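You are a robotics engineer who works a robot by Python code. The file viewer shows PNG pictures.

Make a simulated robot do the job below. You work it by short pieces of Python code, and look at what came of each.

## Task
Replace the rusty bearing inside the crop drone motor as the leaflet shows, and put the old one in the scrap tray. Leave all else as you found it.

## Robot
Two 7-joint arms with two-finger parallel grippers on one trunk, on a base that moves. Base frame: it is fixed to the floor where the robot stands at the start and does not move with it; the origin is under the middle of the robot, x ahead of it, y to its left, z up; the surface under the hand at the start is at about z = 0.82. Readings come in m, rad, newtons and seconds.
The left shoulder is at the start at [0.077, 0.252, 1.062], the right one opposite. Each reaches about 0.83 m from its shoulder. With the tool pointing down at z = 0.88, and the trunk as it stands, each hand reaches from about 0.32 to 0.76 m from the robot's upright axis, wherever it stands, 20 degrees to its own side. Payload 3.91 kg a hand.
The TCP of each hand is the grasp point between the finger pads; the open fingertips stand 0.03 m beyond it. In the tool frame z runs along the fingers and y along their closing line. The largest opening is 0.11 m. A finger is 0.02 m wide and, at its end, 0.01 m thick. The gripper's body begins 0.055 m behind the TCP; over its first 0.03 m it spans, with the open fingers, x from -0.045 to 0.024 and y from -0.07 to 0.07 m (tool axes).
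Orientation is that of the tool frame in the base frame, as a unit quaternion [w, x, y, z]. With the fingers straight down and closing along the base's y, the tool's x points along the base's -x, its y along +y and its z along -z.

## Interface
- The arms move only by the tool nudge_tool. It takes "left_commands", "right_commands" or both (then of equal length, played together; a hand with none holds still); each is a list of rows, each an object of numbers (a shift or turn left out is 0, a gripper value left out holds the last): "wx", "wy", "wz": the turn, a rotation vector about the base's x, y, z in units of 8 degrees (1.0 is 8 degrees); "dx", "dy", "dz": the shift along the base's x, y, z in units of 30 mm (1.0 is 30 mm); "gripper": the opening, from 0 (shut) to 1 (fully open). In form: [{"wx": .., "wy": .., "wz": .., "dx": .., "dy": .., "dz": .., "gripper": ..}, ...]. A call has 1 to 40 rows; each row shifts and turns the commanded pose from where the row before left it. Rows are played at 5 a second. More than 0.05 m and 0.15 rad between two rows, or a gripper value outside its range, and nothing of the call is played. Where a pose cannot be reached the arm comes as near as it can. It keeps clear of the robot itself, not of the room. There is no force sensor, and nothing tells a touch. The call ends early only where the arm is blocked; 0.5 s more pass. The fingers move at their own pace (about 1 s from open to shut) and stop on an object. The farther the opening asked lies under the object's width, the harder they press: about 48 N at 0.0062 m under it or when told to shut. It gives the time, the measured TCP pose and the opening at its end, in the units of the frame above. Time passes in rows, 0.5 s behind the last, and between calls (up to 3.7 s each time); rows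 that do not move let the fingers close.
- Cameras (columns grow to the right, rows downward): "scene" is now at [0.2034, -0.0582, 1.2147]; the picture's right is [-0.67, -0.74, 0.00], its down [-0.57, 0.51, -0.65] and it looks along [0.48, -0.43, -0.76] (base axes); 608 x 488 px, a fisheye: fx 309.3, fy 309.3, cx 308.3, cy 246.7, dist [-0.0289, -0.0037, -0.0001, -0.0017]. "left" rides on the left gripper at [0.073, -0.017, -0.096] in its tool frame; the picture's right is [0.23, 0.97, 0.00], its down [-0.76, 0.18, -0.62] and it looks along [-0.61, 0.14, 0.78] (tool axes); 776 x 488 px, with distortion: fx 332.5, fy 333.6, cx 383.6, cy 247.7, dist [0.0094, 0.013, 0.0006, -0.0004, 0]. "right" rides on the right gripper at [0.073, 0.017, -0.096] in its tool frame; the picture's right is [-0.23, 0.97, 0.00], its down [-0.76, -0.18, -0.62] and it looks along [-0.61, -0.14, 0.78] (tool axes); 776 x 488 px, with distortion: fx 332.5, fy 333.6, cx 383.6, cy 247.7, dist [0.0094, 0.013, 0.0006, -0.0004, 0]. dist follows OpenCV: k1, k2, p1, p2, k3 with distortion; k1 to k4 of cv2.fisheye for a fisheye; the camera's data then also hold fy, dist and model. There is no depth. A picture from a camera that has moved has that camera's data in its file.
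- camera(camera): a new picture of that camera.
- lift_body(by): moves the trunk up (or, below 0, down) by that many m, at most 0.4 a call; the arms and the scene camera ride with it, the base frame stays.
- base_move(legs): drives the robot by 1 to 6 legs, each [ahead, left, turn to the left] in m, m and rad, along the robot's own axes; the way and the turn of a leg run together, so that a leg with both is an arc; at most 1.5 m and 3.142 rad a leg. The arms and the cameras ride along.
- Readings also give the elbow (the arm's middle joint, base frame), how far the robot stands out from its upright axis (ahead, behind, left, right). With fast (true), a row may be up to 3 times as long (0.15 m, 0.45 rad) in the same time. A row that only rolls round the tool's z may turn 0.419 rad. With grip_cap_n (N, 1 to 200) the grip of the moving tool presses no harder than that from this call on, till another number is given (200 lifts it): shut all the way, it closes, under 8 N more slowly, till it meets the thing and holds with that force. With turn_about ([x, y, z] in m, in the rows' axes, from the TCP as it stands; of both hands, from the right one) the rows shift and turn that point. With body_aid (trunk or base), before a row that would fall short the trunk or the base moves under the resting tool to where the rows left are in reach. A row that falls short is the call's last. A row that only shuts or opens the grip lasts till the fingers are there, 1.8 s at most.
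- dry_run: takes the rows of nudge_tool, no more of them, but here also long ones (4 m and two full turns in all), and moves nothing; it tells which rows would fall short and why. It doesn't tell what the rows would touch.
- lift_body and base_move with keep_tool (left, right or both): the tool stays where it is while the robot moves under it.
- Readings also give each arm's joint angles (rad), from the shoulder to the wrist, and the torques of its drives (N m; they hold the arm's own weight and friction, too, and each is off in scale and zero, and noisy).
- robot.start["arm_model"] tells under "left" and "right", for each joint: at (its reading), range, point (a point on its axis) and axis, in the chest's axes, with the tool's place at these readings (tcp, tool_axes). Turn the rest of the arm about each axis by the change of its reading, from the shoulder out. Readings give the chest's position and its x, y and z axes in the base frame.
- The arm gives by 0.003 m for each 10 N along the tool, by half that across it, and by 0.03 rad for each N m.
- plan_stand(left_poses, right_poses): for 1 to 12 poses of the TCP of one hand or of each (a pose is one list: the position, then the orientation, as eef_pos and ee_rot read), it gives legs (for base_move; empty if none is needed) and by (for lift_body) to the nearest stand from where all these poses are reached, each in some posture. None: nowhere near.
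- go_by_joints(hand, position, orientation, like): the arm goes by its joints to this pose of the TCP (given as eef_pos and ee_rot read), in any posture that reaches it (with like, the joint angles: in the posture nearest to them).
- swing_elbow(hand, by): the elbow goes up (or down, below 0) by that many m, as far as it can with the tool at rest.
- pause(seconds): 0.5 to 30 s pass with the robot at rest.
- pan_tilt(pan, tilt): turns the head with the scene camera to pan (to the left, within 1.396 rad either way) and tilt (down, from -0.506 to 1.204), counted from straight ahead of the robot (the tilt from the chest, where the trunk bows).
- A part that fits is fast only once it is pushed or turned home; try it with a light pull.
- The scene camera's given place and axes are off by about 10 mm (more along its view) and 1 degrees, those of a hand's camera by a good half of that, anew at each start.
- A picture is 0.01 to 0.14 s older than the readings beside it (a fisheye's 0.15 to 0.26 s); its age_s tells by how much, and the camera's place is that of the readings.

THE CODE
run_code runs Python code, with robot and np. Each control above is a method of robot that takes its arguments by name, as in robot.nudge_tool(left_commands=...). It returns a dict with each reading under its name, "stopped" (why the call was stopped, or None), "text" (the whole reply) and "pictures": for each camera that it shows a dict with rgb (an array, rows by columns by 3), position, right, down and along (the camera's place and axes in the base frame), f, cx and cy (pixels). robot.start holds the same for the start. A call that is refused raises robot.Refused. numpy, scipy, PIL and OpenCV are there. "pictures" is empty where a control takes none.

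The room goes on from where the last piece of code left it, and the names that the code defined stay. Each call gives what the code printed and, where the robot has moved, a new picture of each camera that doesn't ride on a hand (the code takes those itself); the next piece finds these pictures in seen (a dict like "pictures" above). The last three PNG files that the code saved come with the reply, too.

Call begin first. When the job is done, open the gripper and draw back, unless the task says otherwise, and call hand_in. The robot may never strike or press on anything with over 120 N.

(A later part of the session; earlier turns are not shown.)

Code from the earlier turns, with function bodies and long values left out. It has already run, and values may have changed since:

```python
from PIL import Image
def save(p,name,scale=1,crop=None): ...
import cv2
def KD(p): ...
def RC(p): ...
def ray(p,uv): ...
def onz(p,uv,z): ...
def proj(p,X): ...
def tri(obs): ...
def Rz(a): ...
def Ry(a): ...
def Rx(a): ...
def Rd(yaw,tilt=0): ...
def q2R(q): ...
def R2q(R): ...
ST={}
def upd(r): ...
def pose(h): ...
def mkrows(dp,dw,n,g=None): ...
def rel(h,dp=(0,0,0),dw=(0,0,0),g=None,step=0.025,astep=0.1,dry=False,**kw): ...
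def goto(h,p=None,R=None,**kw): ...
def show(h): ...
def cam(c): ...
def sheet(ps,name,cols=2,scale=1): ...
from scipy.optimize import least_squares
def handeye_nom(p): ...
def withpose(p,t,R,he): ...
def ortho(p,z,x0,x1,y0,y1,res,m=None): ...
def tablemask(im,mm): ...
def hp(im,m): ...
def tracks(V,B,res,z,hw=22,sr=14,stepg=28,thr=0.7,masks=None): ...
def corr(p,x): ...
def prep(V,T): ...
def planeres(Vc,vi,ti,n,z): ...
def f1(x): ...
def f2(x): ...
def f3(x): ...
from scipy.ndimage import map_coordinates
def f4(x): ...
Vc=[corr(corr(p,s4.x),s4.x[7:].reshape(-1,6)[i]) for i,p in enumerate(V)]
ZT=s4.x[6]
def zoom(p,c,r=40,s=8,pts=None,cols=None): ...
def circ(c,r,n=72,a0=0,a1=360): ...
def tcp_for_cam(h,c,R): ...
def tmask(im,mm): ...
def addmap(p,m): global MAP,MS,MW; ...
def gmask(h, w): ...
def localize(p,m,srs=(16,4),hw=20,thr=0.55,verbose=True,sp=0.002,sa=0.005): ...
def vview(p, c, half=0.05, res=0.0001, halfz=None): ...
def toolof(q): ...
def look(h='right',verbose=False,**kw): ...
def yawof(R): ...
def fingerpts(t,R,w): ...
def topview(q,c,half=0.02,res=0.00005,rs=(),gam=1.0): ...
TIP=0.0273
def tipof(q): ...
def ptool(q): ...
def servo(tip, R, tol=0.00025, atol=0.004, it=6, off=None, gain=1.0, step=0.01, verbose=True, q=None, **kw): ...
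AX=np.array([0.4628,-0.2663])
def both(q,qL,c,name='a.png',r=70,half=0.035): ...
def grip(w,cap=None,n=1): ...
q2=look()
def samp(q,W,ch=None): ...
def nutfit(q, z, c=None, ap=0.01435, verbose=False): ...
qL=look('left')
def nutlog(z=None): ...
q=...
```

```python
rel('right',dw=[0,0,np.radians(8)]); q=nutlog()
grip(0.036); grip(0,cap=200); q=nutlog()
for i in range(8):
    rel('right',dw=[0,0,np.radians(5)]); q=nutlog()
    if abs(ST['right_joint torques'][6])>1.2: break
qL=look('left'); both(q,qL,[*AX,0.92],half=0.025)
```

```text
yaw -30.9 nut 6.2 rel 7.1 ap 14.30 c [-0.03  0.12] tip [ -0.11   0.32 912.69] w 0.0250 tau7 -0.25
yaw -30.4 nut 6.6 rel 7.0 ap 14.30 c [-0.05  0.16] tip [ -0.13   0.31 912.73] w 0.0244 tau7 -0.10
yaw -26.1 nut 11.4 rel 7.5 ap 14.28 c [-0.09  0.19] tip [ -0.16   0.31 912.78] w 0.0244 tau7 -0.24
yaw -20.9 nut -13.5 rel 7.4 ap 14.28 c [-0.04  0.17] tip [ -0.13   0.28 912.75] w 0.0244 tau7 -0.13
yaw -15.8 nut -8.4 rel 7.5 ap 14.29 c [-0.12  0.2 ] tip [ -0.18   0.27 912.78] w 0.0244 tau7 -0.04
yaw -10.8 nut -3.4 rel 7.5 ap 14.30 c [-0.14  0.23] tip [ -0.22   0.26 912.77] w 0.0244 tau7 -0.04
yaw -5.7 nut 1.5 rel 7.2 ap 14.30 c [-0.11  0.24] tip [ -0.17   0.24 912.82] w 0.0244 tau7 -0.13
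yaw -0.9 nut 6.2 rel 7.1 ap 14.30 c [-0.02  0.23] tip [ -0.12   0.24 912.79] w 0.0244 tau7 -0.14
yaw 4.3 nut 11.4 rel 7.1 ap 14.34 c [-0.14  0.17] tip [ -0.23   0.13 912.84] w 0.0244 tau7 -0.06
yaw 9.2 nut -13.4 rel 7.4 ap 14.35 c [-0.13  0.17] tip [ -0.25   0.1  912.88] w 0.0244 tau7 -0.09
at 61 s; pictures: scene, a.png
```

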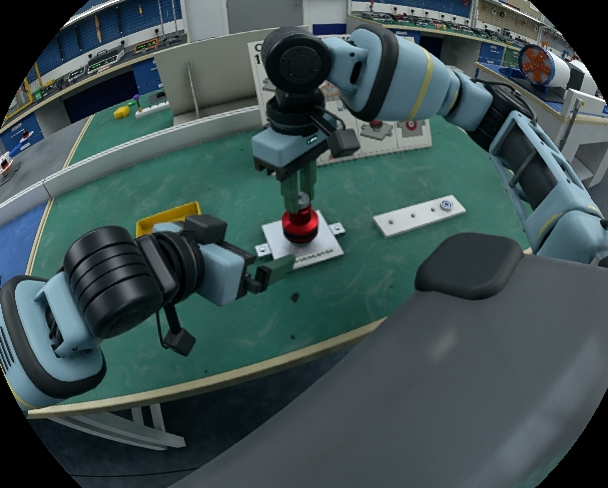

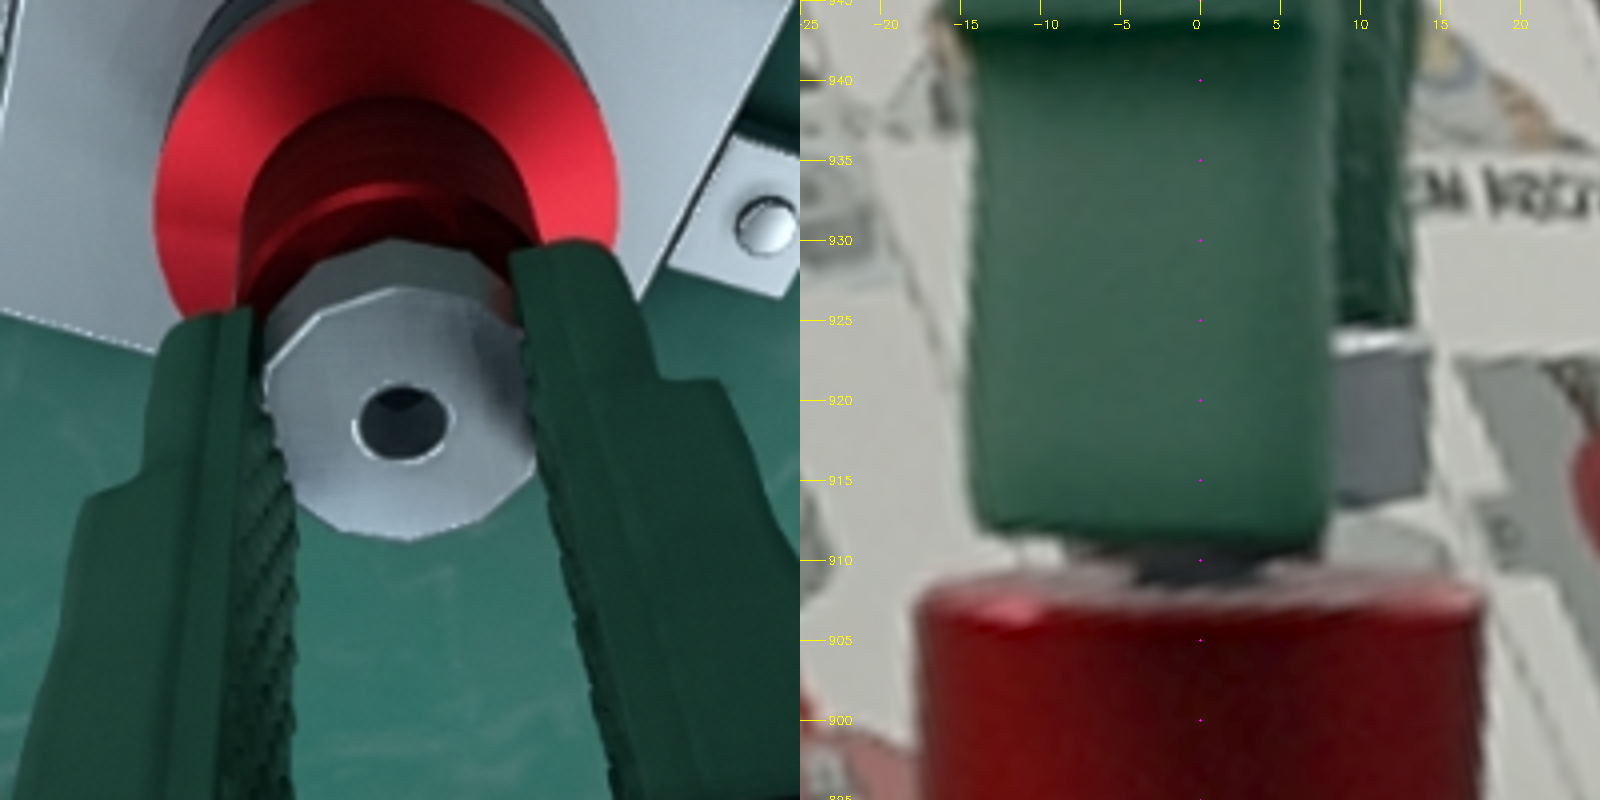

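```python
for i in range(6):
    r=rel('right',[0,0,0.00013],dw=[0,0,np.radians(30)],astep=0.14); q=nutlog(); print('   n',q['nloc'],ST['right_joint torques'])
    if r['stopped'] or abs(ST['right_joint torques'][6])>0.8: break
qL=look('left'); both(q,qL,[*AX,0.92],half=0.025); save(q,'b.png')
```

```text
yaw 39.3 nut -13.5 rel 7.2 ap 14.33 c [-0.19  0.16] tip [ -0.29   0.07 912.97] w 0.0244 tau7 -0.06
   n 191 [13.31, 0.23, 7.1, 0.87, 0.04, 0.08, -0.06]
yaw 69.3 nut -14.5 rel 6.3 ap 14.29 c [-0.23 -0.  ] tip [ -0.32  -0.11 913.12] w 0.0244 tau7 -0.03
   n 194 [13.5, -0.36, 6.75, 0.08, 0.03, 0.13, -0.03]
yaw 99.3 nut -14.7 rel 6.0 ap 14.29 c [-0.16 -0.01] tip [ -0.27  -0.15 913.1 ] w 0.0244 tau7 -0.04
   n 197 [12.5, -0.89, 6.66, 0.97, 0.62, 0.11, -0.04]
yaw 129.0 nut -14.5 rel 6.5 ap 14.35 c [-0.23 -0.03] tip [ -0.07  -0.2  913.27] w 0.0244 tau7 0.01
   n 179 [12.97, 0.11, 7.02, 0.71, 0.66, 0.29, 0.01]
yaw 159.1 nut -14.1 rel 6.8 ap 14.43 c [-0.22  0.08] tip [  0.1   -0.08 913.39] w 0.0244 tau7 -0.12
   n 204 [13.15, 0.25, 6.46, 0.42, 0.21, 0.18, -0.12]
yaw -170.8 nut -13.7 rel 7.1 ap 14.36 c [-0.19  0.06] tip [  0.1    0.   913.48] w 0.0244 tau7 -0.07
   n 146 [12.29, -0.52, 6.38, 0.59, 0.64, 0.2, -0.07]
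at 68 s; pictures: scene, a.png, b.png
```

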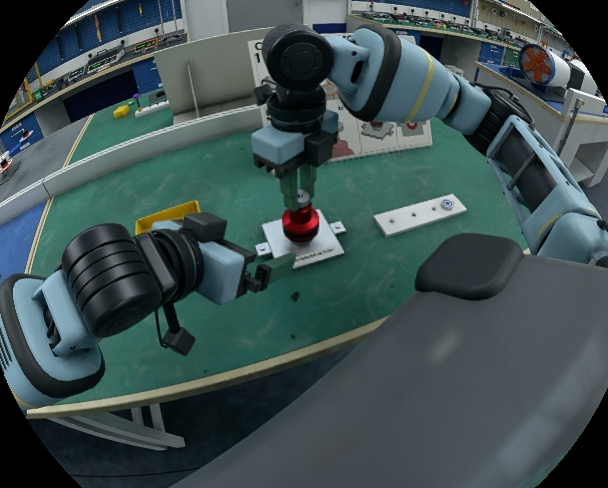

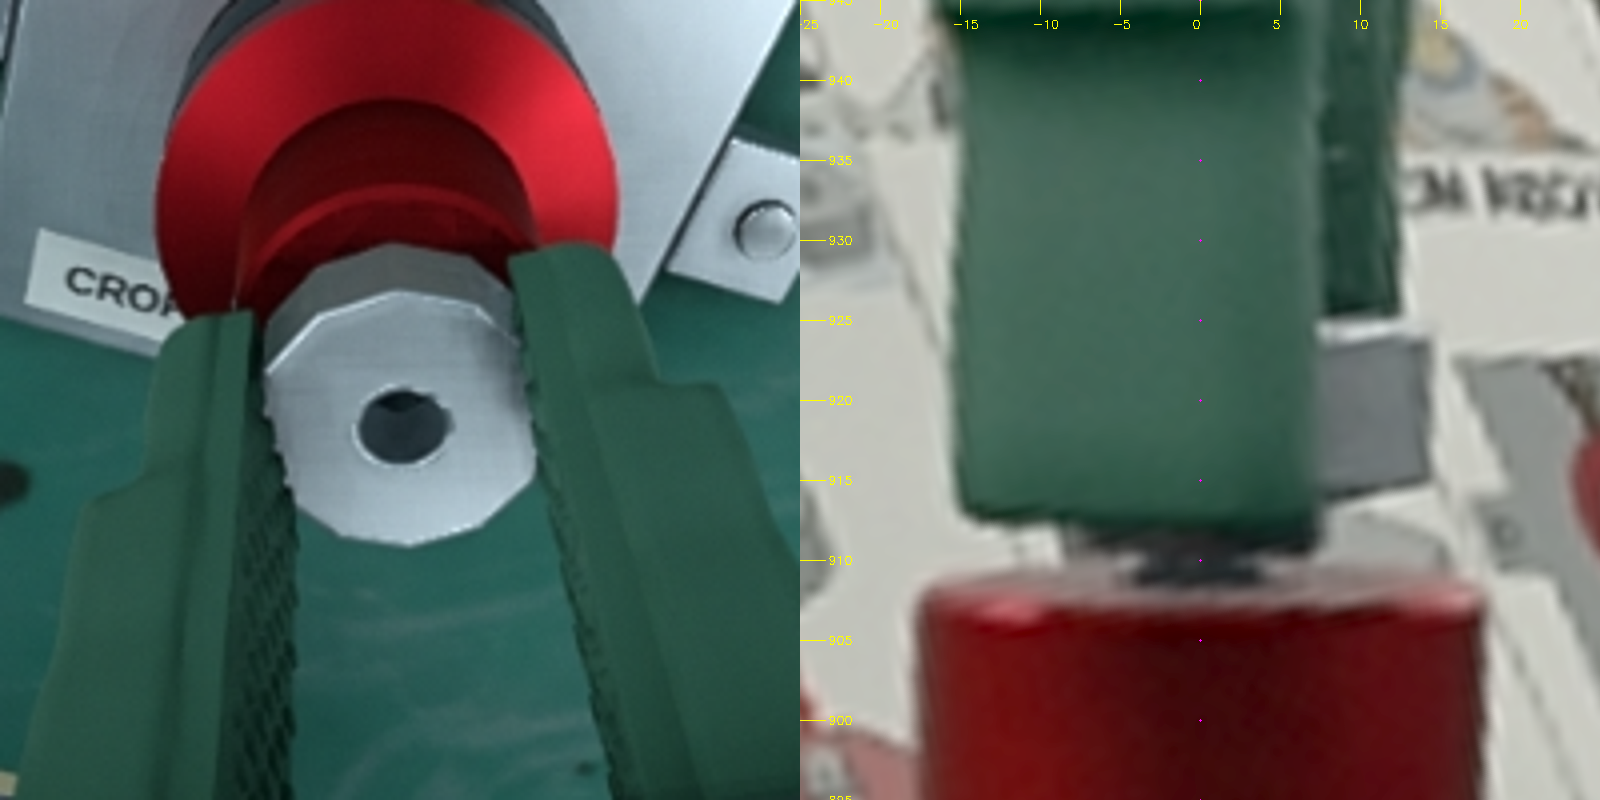

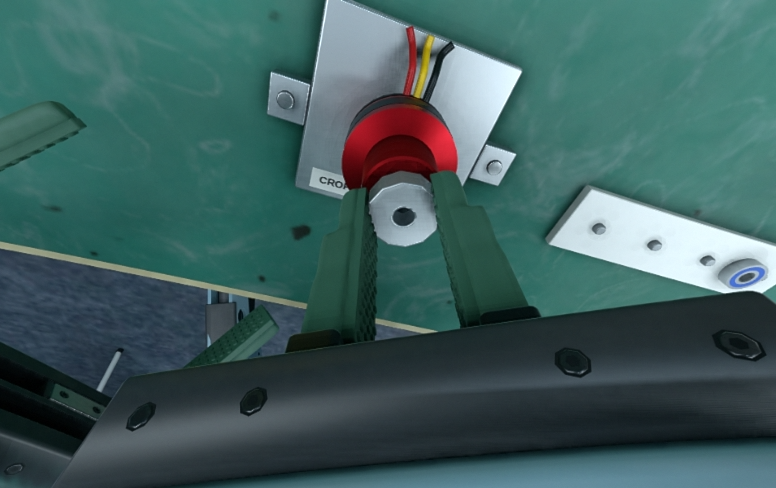

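```python
NUT={'turned':233.0}
def pulltest(d=0.002):
    a=tipof(look())[2]; rel('right',[0,0,d]); q=look(); b=tipof(q)[2]; print('pull: rose %.2f mm'%((b-a)*1000))
    if b-a<0.0007: rel('right',[0,0,-d]); return False
    return True
def roll(deg,dz=0,astep=0.3,**kw):
    # a pure roll about the upright; rows that also shift are held to 0.15 rad
    return rel('right',[0,0,dz],dw=[0,0,np.radians(deg)],astep=min(astep,0.14),**kw)
free=pulltest()
if not free:
    grip(0.042); q=look(); ptool(q); print(nutfit(q,0.9243))
    roll(-270); q=look(); ptool(q); show('right'); print(nutfit(q,0.9243))
    qL=look('left'); both(q,qL,[*AX,0.92],half=0.025)
```

```text
pull: rose 0.01 mm
t 69.4 tip [ 462.32 -265.93  912.42] lean [5.5 3.5] yaw -170.34 n 150 | read [ 462.6 -265.7  939.4] w 0.0416 tau [13.41, 1.18, 6.97, -0.34, 0.05, 0.18, -0.01]
(array([ 0.4626, -0.2663]), np.float64(-13.022002749829067), np.float64(0.014398529948254276), np.float64(0.05464089849924083))
t 76.6 tip [ 462.66 -266.21  912.7 ] lean [-5.9  2.7] yaw -80.14 n 213 | read [ 462.6 -265.6  939.6] w 0.0416 tau [13.82, 0.29, 7.13, -0.55, 0.08, 0.11, -0.03]
right t 76.6 p [ 0.4626 -0.2656  0.9396] z [-0.0043  0.0011 -1.    ] yaw -80.67 w 0.0416 q [2.147, 0.974, -1.346, 2.014, 1.681, -1.778, 2.457] tau [13.82, 0.29, 7.13, -0.55, 0.08, 0.11, -0.03]
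(array([ 0.4628, -0.2664]), np.float64(-14.437658850567217), np.float64(0.01430332860245884), np.float64(0.07669394481886298))
at 77 s; pictures: scene, a.png
```

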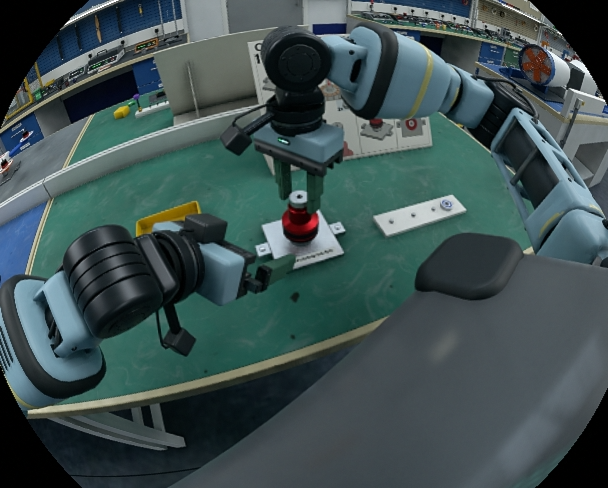

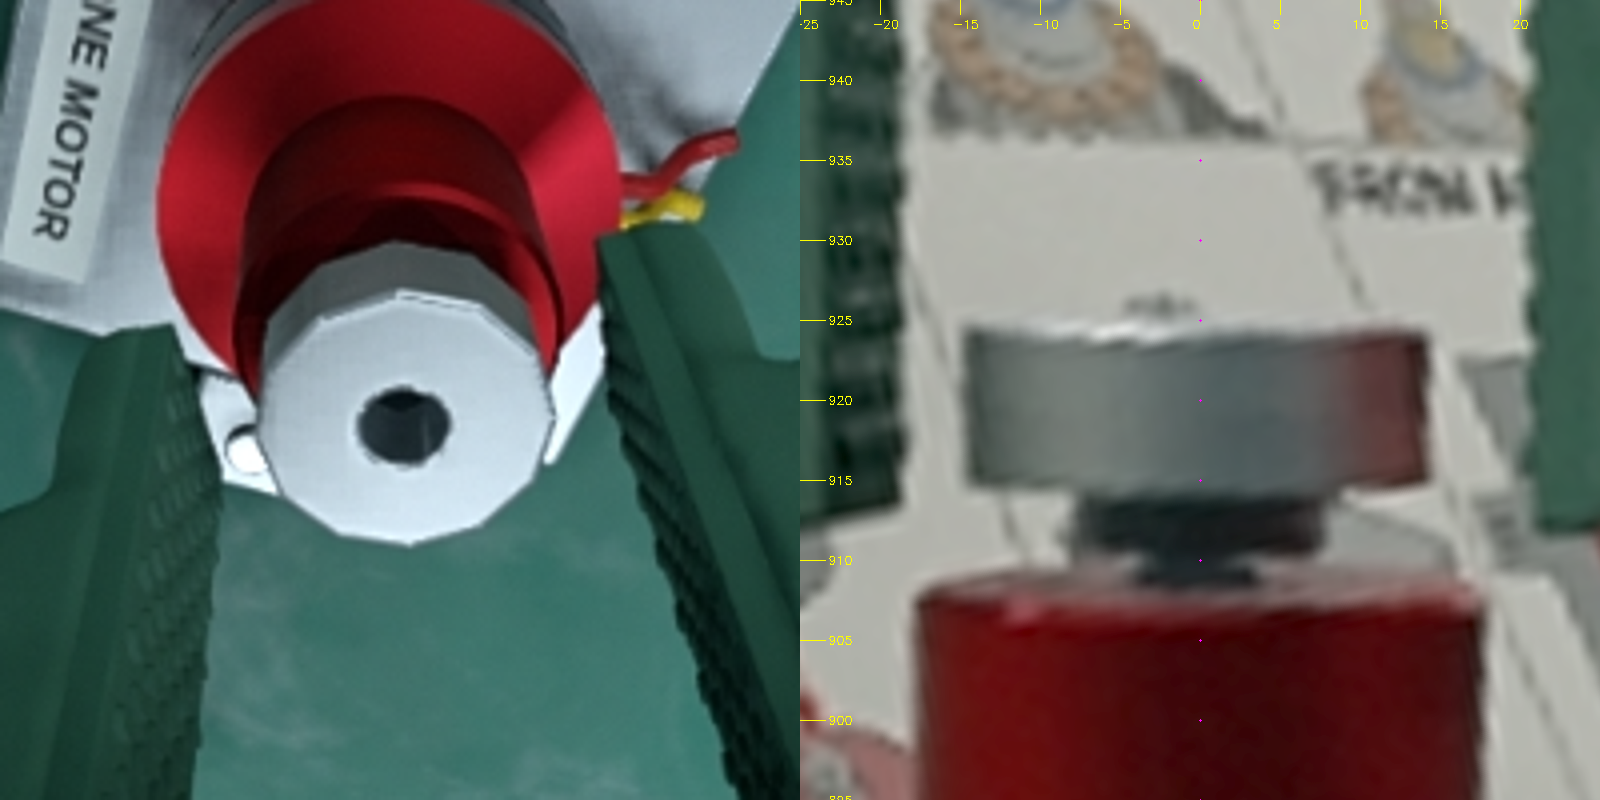

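```python
AX=np.array([0.46272,-0.26625]); PITCH=0.00125
def stroke_off():
    ztop=0.9236+NUT['turned']/360*PITCH
    q=look(); c,ph,ap,e=nutfit(q,ztop)
    y=ph-7+30*np.round((-81-(ph-7))/30)
    q=servo([*AX,ztop-0.011],Rd(y),it=3,tol=0.0003,atol=0.006,verbose=False,q=q)
    grip(0.033); grip(0,cap=30); q=nutlog(); z0=tipof(q)[2]
    rel('right',[0,0,0.001])
    for i in range(6):
        r=roll(45,PITCH/8); NUT['turned']+=45; q=nutlog()
        ex=tipof(q)[2]-z0-(i+1)*PITCH/8; print('    turned',NUT['turned'],'extra %.2f'%(ex*1000))
        if r['stopped'] or abs(ST['right_joint torques'][6])>0.6: return 'trouble'
        if ex>0.0006:
            if pulltest(): return 'free'
    if pulltest(0.0015): return 'free'
    rel('right',[0,0,-0.001]); grip(0.042); roll(-270); return 'on'
for k in range(2):
    res_=stroke_off(); print(res_)
    if res_!='on': break
q=look(); qL=look('left'); both(q,qL,[*AX,0.92],half=0.025)
```

```text
yaw -81.5 nut -14.0 rel 7.4 ap 14.27 c [0.06 0.  ] tip [  0.11   0.06 913.46] w 0.0250 tau7 0.01
yaw -37.0 nut 1.2 rel 8.2 ap 14.31 c [-0.01  0.06] tip [ -0.01   0.17 913.69] w 0.0249 tau7 -0.04
    turned 278.0 extra 0.08
yaw 8.2 nut -13.8 rel 8.0 ap 14.32 c [0.   0.14] tip [ -0.03   0.08 913.86] w 0.0249 tau7 0.01
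    turned 323.0 extra 0.08
yaw 53.3 nut 1.4 rel 8.1 ap 14.29 c [-0.17  0.09] tip [ -0.21   0.02 913.97] w 0.0249 tau7 -0.05
    turned 368.0 extra 0.04
yaw 98.4 nut -14.1 rel 7.5 ap 14.28 c [-0.03 -0.07] tip [ -0.16  -0.13 914.11] w 0.0249 tau7 0.03
    turned 413.0 extra 0.02
yaw 143.0 nut 0.8 rel 7.8 ap 14.40 c [-0.17  0.03] tip [  0.06  -0.09 914.29] w 0.0249 tau7 -0.07
    turned 458.0 extra 0.04
yaw -172.0 nut -14.0 rel 8.1 ap 14.37 c [-0.06 -0.11] tip [  0.13  -0.19 914.46] w 0.0249 tau7 -0.10
    turned 503.0 extra 0.06
pull: rose -0.03 mm
on
yaw -80.8 nut -14.2 rel 6.5 ap 14.22 c [0.04 0.26] tip [  0.21  -0.59 914.81] w 0.0247 tau7 0.02
yaw -35.7 nut 1.2 rel 6.9 ap 14.25 c [-0.16  0.25] tip [  0.58  -0.19 914.97] w 0.0246 tau7 0.04
    turned 548.0 extra 0.00
yaw 8.9 nut -14.0 rel 7.1 ap 14.30 c [-0.3   0.11] tip [  0.57   0.16 915.09] w 0.0246 tau7 -0.06
    turned 593.0 extra -0.03
yaw 53.6 nut 0.6 rel 7.0 ap 14.24 c [-0.3  -0.14] tip [  0.24   0.52 915.32] w 0.0246 tau7 -0.09
    turned 638.0 extra 0.04
yaw 98.8 nut 14.7 rel 5.8 ap 14.23 c [-0.09 -0.34] tip [ -0.32   0.52 915.39] w 0.0246 tau7 -0.01
    turned 683.0 extra -0.04
yaw 143.9 nut 1.2 rel 7.3 ap 14.37 c [ 0.04 -0.19] tip [ -0.45   0.28 915.56] w 0.0246 tau7 -0.07
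    turned 728.0 extra -0.03
yaw -171.2 nut -13.7 rel 7.4 ap 14.31 c [0.1  0.01] tip [ -0.61  -0.18 915.72] w 0.0246 tau7 -0.06
    turned 773.0 extra -0.03
pull: rose -0.01 mm
on
at 119 s; pictures: scene, a.png
```

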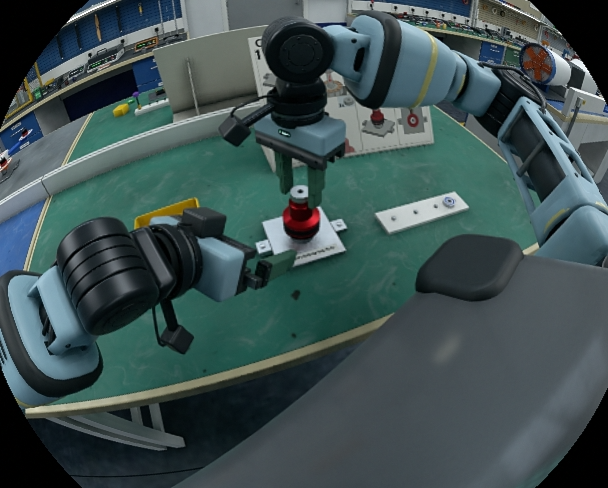

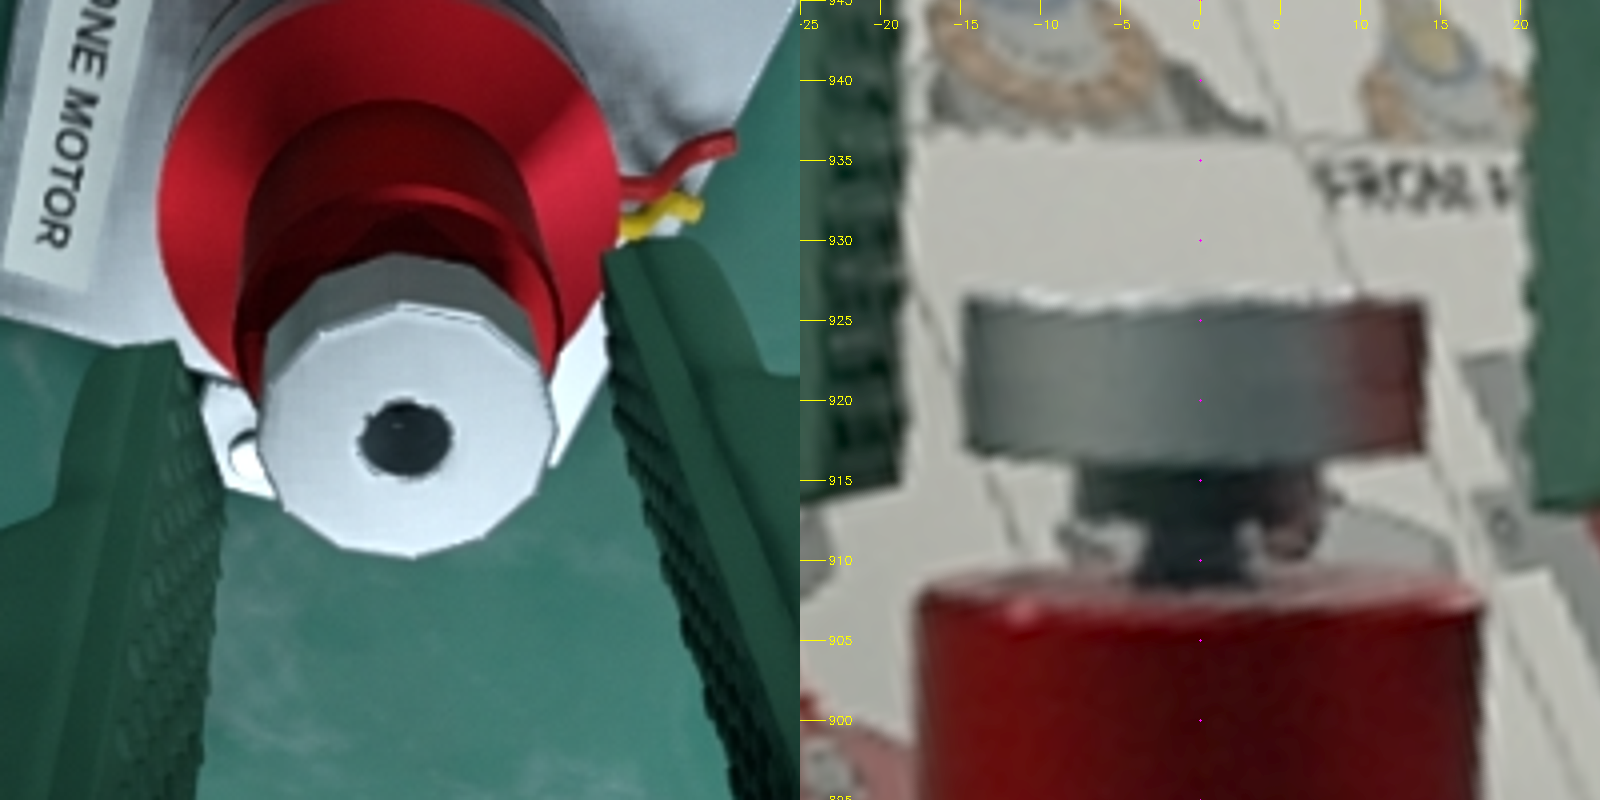

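```python
for k in range(3):
    res_=stroke_off(); print(res_)
    if res_!='on': break
q=look(); qL=look('left'); both(q,qL,[*AX,0.92],half=0.025)
```

```text
yaw -81.2 nut -14.0 rel 7.3 ap 14.34 c [ 0.11 -0.38] tip [  0.08   0.5  914.76] w 0.0251 tau7 -0.02
yaw -36.6 nut 0.9 rel 7.5 ap 14.37 c [ 0.29 -0.24] tip [ -0.34   0.39 914.91] w 0.0250 tau7 -0.06
    turned 818.0 extra 0.00
yaw 7.9 nut -14.9 rel 7.2 ap 14.40 c [0.33 0.18] tip [ -0.49   0.02 915.13] w 0.0250 tau7 -0.08
    turned 863.0 extra 0.06
yaw 52.9 nut 0.2 rel 7.3 ap 14.34 c [0.11 0.4 ] tip [ -0.41  -0.27 915.28] w 0.0250 tau7 -0.07
    turned 908.0 extra 0.06
yaw 98.6 nut -14.6 rel 6.9 ap 14.35 c [-0.03  0.26] tip [ -0.08  -0.59 915.4 ] w 0.0250 tau7 -0.06
    turned 953.0 extra 0.02
yaw 143.4 nut 1.0 rel 7.6 ap 14.49 c [-0.33  0.3 ] tip [  0.44  -0.26 915.66] w 0.0250 tau7 -0.03
    turned 998.0 extra 0.12
yaw -171.6 nut -14.0 rel 7.7 ap 14.43 c [-0.41 -0.06] tip [  0.48  -0.07 915.79] w 0.0250 tau7 -0.08
    turned 1043.0 extra 0.10
pull: rose -0.03 mm
on
yaw -81.7 nut -14.6 rel 7.1 ap 14.26 c [0.14 0.02] tip [  0.23  -0.31 916.32] w 0.0246 tau7 0.02
yaw -36.6 nut 1.2 rel 7.8 ap 14.28 c [-0.04  0.1 ] tip [  0.27  -0.03 916.55] w 0.0245 tau7 0.07
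    turned 1088.0 extra 0.08
yaw 7.8 nut -14.3 rel 7.8 ap 14.31 c [-0.12  0.1 ] tip [  0.22   0.07 916.7 ] w 0.0245 tau7 -0.01
    turned 1133.0 extra 0.07
yaw 53.3 nut 1.2 rel 7.8 ap 14.28 c [-0.18 -0.09] tip [  0.05   0.17 916.86] w 0.0245 tau7 0.00
    turned 1178.0 extra 0.07
yaw 98.0 nut 14.9 rel 6.9 ap 14.27 c [-0.03 -0.17] tip [ -0.2    0.2  917.01] w 0.0245 tau7 -0.04
    turned 1223.0 extra 0.07
yaw 143.1 nut 0.8 rel 7.7 ap 14.40 c [-0.03  0.03] tip [ -0.15   0.18 917.23] w 0.0245 tau7 -0.01
    turned 1268.0 extra 0.13
yaw -172.1 nut -13.9 rel 8.2 ap 14.36 c [-0.04 -0.04] tip [ -0.24  -0.15 917.32] w 0.0245 tau7 -0.11
    turned 1313.0 extra 0.05
pull: rose 0.04 mm
on
yaw -81.2 nut -14.0 rel 7.2 ap 14.30 c [ 0.07 -0.08] tip [  0.27  -0.6  917.  ] w 0.0250 tau7 0.03
yaw -36.9 nut 0.4 rel 7.3 ap 14.31 c [ 0.12 -0.02] tip [  0.6   -0.22 917.25] w 0.0249 tau7 -0.06
    turned 1358.0 extra 0.10
yaw 8.2 nut -14.2 rel 7.6 ap 14.34 c [0.02 0.1 ] tip [  0.54   0.17 917.44] w 0.0249 tau7 0.00
    turned 1403.0 extra 0.13
yaw 53.6 nut 0.9 rel 7.4 ap 14.32 c [0.26 0.23] tip [  0.6    0.7  918.71] w 0.0249 tau7 0.04
    turned 1448.0 extra 1.25
pull: rose 1.37 mm
free
at 174 s; pictures: scene, a.png
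```

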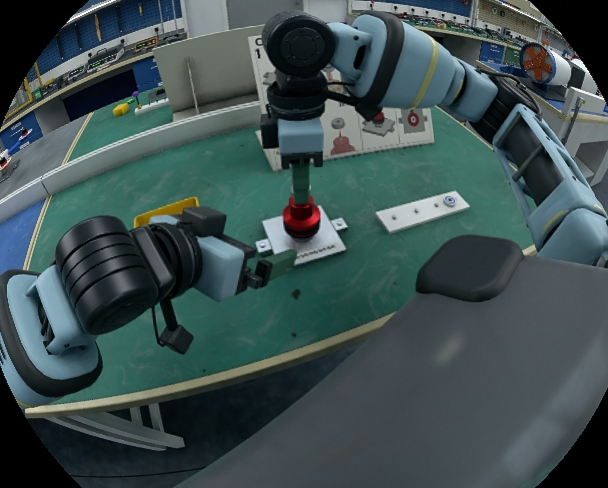

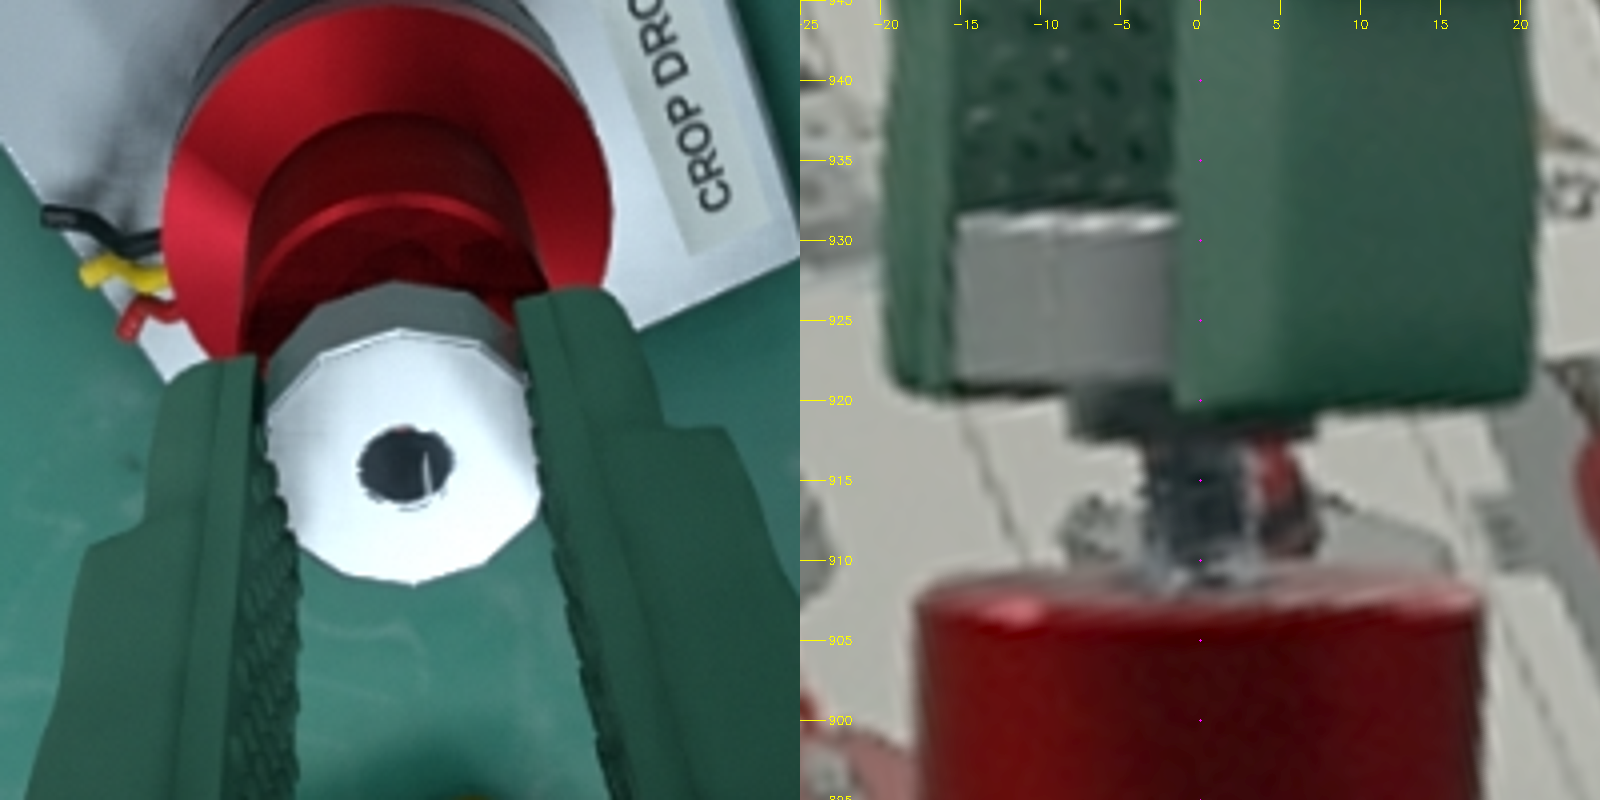

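```python
rel('right',[0,0,0.012],step=0.004); rel('right',[0,0,0.02]); 
roll(-74.6); q=look(); ptool(q); qL=look('left'); qNutHeld=q
Image.fromarray(np.hstack([cv2.resize(zoom(q,proj(q,np.array([*AX,0.93])),100,4),(800,800)),vview(qL,[*AX,0.93],0.035,0.035/400)[:800,:800]])).save('a.png')
U=np.array([np.sin(np.radians(21)),np.cos(np.radians(21))]); Nn=np.array([U[1],-U[0]])
def spot(s): return np.array([0.384,-0.421])+0.075*Nn+s*U
PARK=dict(nut=spot(-0.16),bell=spot(-0.08),b1=spot(0.0),spacer=spot(0.055)); print(PARK,ZT)
def travel(xy,ztip,yaw=-21,zsafe=None,step=0.025):
    # rough move (by readings) of the fingertips, over zsafe
    p,R=pose('right'); 
    if zsafe is not None:
        zs=zsafe+TIP-0.001
        if p[2]<zs-0.001: goto('right',[p[0],p[1],zs],step=0.015)
        goto('right',[xy[0],xy[1],max(zs,ztip+TIP-0.001)],Rd(yaw),step=step)
    return goto('right',[xy[0],xy[1],ztip+TIP-0.001],Rd(yaw),step=0.02)
travel(PARK['nut'],ZT+0.015,zsafe=0.95)
q=servo([*PARK['nut'],ZT+0.008],Rd(-21),it=3,tol=0.0005,atol=0.004); ptool(q); save(q,'b.png',1.5)
```

```text
t 178.2 tip [ 463.72 -266.32  952.22] lean [ 5.5 -0.9] yaw -20.57 n 238 | read [ 464.4 -265.3  978.1] w 0.0249 tau [13.68, -0.96, 6.68, -0.67, 0.01, 0.18, -0.03]
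{'nut': array([ 0.3967, -0.5973]), 'bell': array([ 0.4253, -0.5226]), 'b1': array([ 0.454 , -0.4479]), 'spacer': array([ 0.4737, -0.3965])} 0.8232003301532484
  err mm [ 0.99 -0.12 -5.65] mrad [-0.9  4.4  3.1] n 147
  err mm [-0.84 -0.27 -0.74] mrad [-7.5 -2.8 -5.6] n 137
  err mm [-0.58  0.49  0.47] mrad [ 5.7 -3.   2.4] n 137
  err mm [ 0.46 -0.09 -0.44] mrad [1.1 2.4 2.8] n 137
t 184.8 tip [ 396.22 -597.16  831.64] lean [ 2.4 -1.1] yaw -21.16 n 137 | read [ 396.8 -597.8  858.6] w 0.0249 tau [6.94, 4.3, 7.35, -0.38, 0.18, 0.2, -0.03]
at 185 s; pictures: scene, a.png, b.png
```

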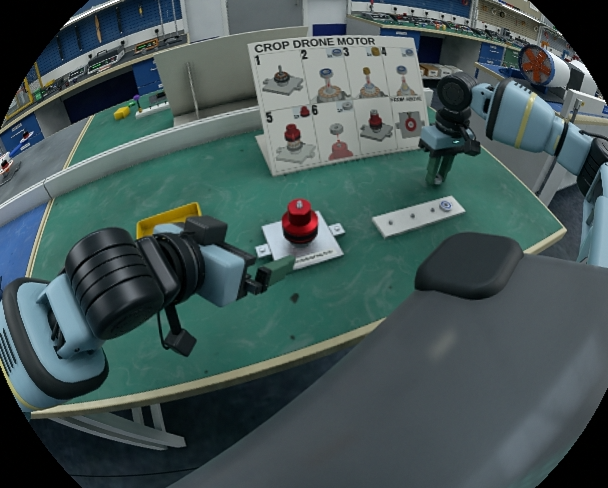

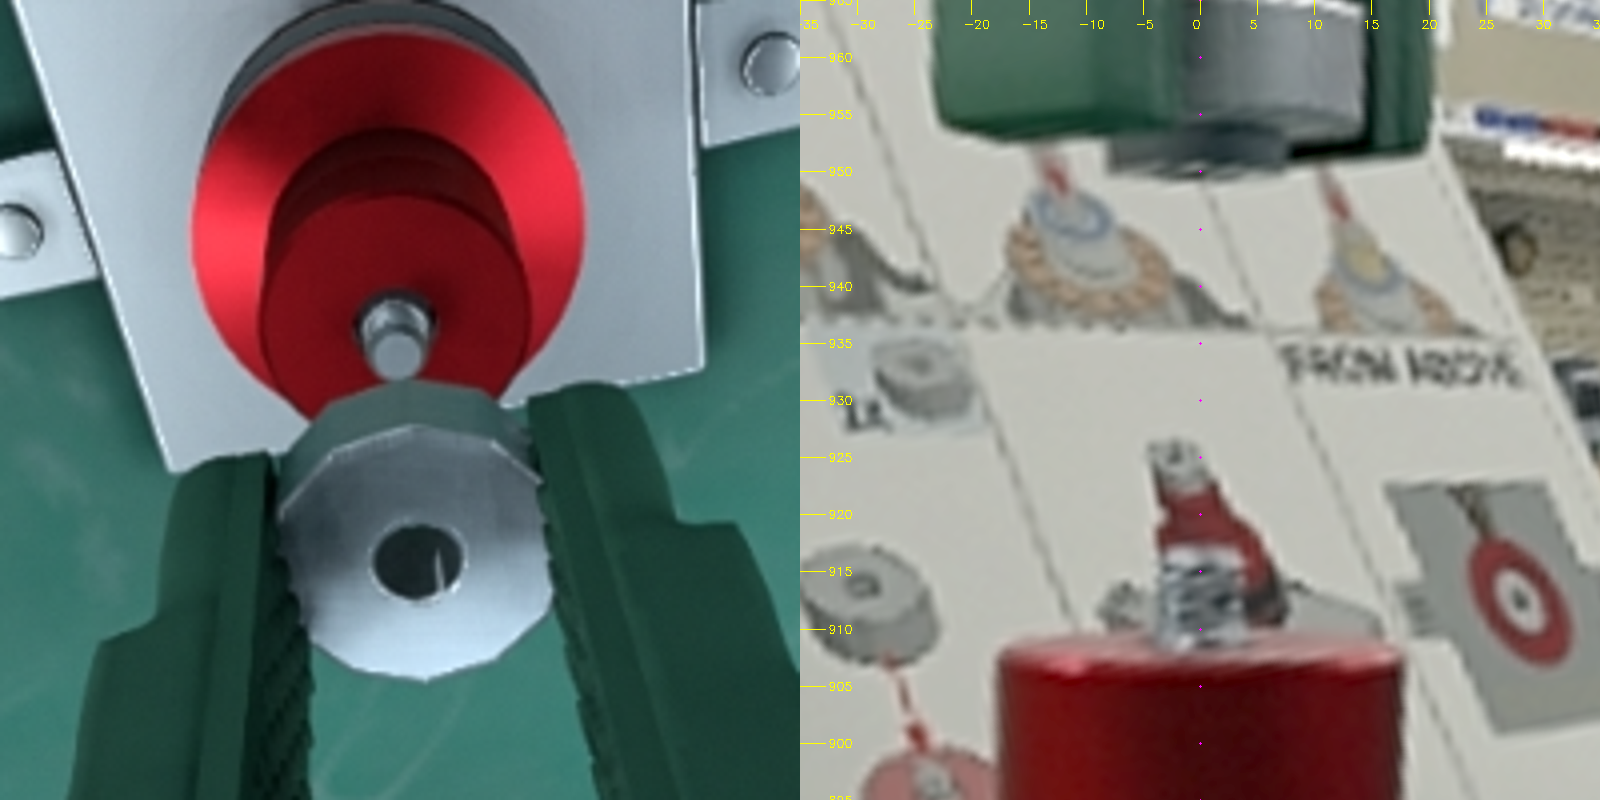

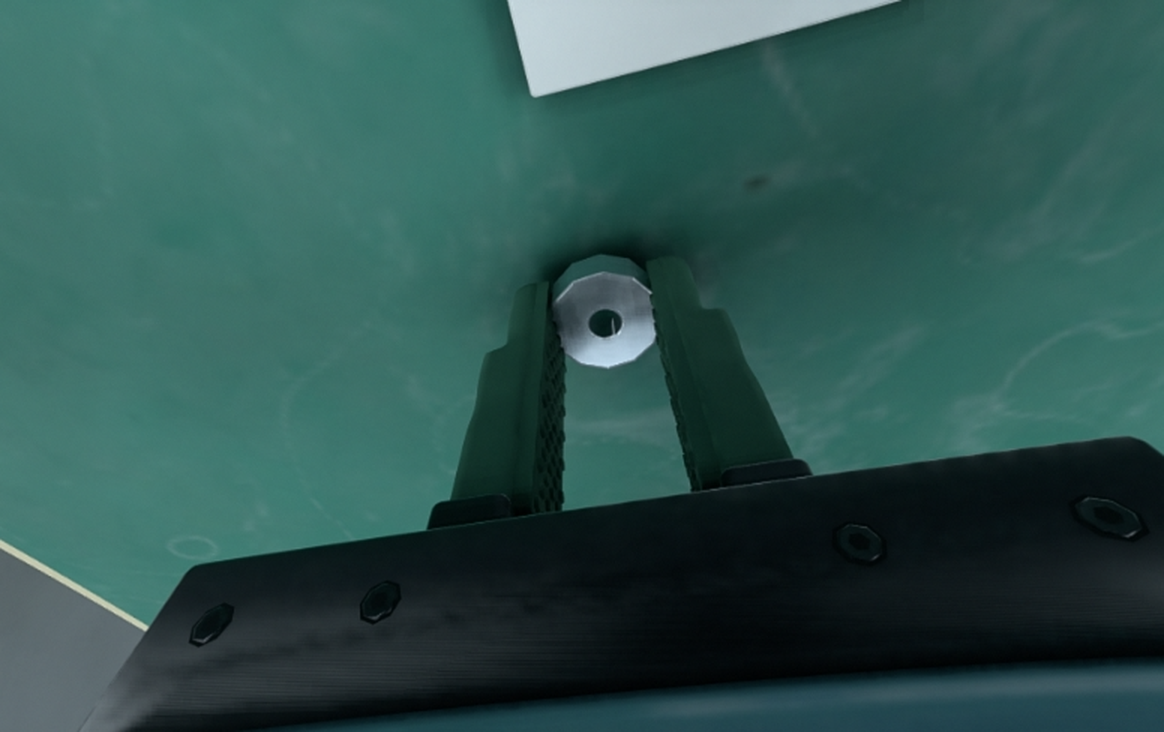

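```python
def lower(zgoal,step=0.001,maxlag=0.0011,xy=None,off=None,verbose=True,q=None):
    # go down in steps; stop at zgoal or when the hand lags (it touches)
    q=q or look(); z0=tipof(q)[2]; cmd=0
    while True:
        z=tipof(q)[2]; lag=z-(z0-cmd)
        if verbose: print('  tip',np.round(tipof(q)*1000,2),'lag %.2f'%(lag*1000),'lean',np.round(q['tool'][1][:2,2]*1000,1),'w',ST['right_width'],ST['right_joint torques'][:4])
        if z<=zgoal+0.00015: return q,'goal',lag
        if lag>maxlag: return q,'touch',lag
        d=min(step,max(z-zgoal,0.0005)); dp=np.array([0,0,-d])
        if xy is not None:
            t,R=q['tool']; o=np.array([0,0,TIP]) if off is None else off
            e=np.array(xy)-(t+R@o)[:2]; dp[:2]=np.clip(e*0.7,-0.0005,0.0005)
        r=rel('right',dp); cmd+=d; q=look()
        if r['stopped']: return q,'stopped',lag
rel('right',[0,0,-0.003]); q,why,lag=lower(ZT+0.002); print(why)
if why=='touch': rel('right',[0,0,lag*0.5])
grip(0.030); grip(0.045); q=look(); ptool(q); qNutPark=q
print(nutfit(q,ZT+0.0137,PARK['nut']))
rel('right',[0,0,0.03]); q=look(); save(q,'a.png',1.5); print(nutfit(q,ZT+0.0137,PARK['nut']))
```

```text
tip [ 396.02 -597.24  828.89] lag 0.00 lean [4.3 0.8] w 0.0249 [6.53, 3.97, 7.4, -0.15]
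  tip [ 396.66 -596.72  827.87] lag -0.02 lean [5.  0.8] w 0.0249 [6.69, 4.22, 7.4, -0.02]
  tip [ 396.53 -596.88  826.65] lag -0.24 lean [4.4 0.7] w 0.0249 [6.64, 4.95, 7.52, 0.04]
  tip [ 396.2  -597.24  825.6 ] lag -0.29 lean [4.6 1. ] w 0.0249 [7.08, 4.02, 7.65, -0.51]
  tip [ 396.16 -597.26  825.37] lag -0.02 lean [3.8 0.8] w 0.0249 [7.18, 4.1, 7.93, 0.47]
  tip [ 396.19 -597.26  825.37] lag 0.48 lean [3.6 0.9] w 0.0249 [5.71, 3.83, 7.24, 0.17]
  tip [ 396.2  -597.27  825.35] lag 0.96 lean [ 4.5 -0. ] w 0.0249 [6.24, 4.13, 6.71, 0.01]
  tip [ 396.19 -597.27  825.35] lag 1.46 lean [3.8 0.4] w 0.0249 [5.18, 3.84, 5.91, 0.31]
touch
t 190.0 tip [ 396.28 -596.93  824.25] lean [ 2.7 -0.7] yaw -21.14 n 100 | read [ 396.9 -597.9  851.9] w 0.0445 tau [6.87, 4.62, 7.59, 0.41, 0.08, 0.11, 0.05]
(array([ 0.3954, -0.5969]), np.float64(-13.765831337141808), np.float64(0.014245686666105435), np.float64(0.04505006829808293))
(array([ 0.3956, -0.597 ]), np.float64(-13.895341711407063), np.float64(0.014351667651863603), np.float64(0.044210681704080594))
at 191 s; pictures: scene, a.png
```

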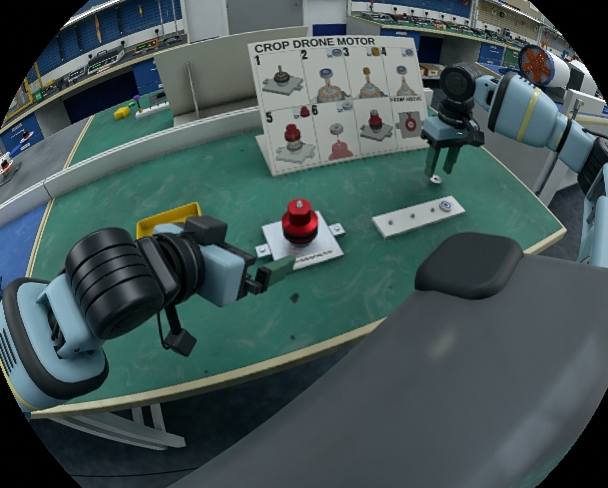

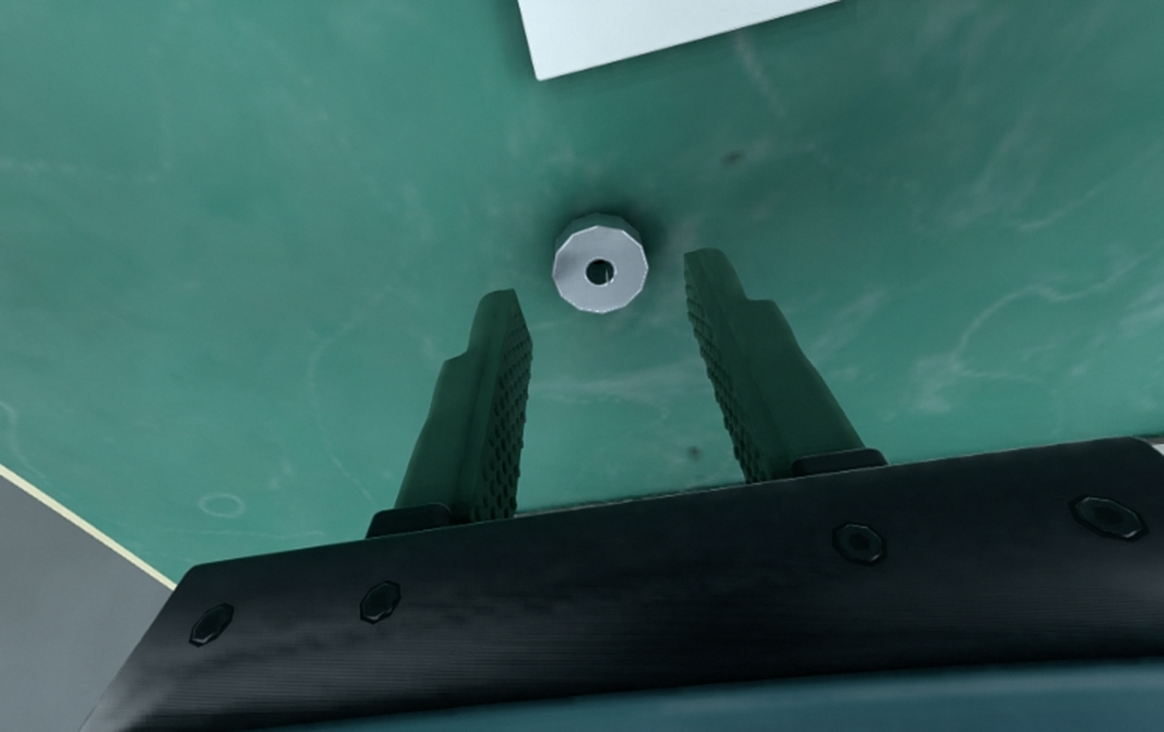

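```python
PARK['nut']=np.array([0.3956,-0.5970])
grip(0.056)
travel(AX,0.93,zsafe=0.945)
q=servo([*AX,0.925],Rd(-21),it=2,tol=0.0005,verbose=False); qBell0=q; qLBell0=look('left')
q=servo([*AX,0.889],Rd(-21),it=6,tol=0.00025,atol=0.003); ptool(q)
qL=look('left'); both(q,qL,[*AX,0.895],half=0.04)
Image.fromarray(topview(qBell0,[*AX,0.9086],0.022,rs=(0.0175,0.005))).save('b.png')
```

```text
err mm [  0.22  -0.19 -35.5 ] mrad [ 2.1  3.  -3. ] n 214
  err mm [ 0.04  0.61 -0.21] mrad [-3.6 -3.5  1.6] n 153
  err mm [-0.8   0.09  0.03] mrad [-0.9  0.   2.8] n 153
  err mm [ 0.04  0.07 -0.05] mrad [2.3 4.1 3.1] n 155
  err mm [ 0.35 -0.39 -0.15] mrad [-0.4  0.4 -2.3] n 152
  err mm [ 0.29  0.63 -0.13] mrad [-3.8 -3.2 -0.3] n 152
  err mm [-0.38  0.38  0.05] mrad [1.3 1.7 2.4] n 154
t 201.2 tip [ 463.1  -266.63  888.95] lean [ 1.7 -1.3] yaw -21.14 n 154 | read [ 462.1 -264.7  915.1] w 0.0558 tau [14.02, 0.29, 6.8, 0.32, 0.04, 0.15, 0.04]
at 201 s; pictures: scene, a.png, b.png
```

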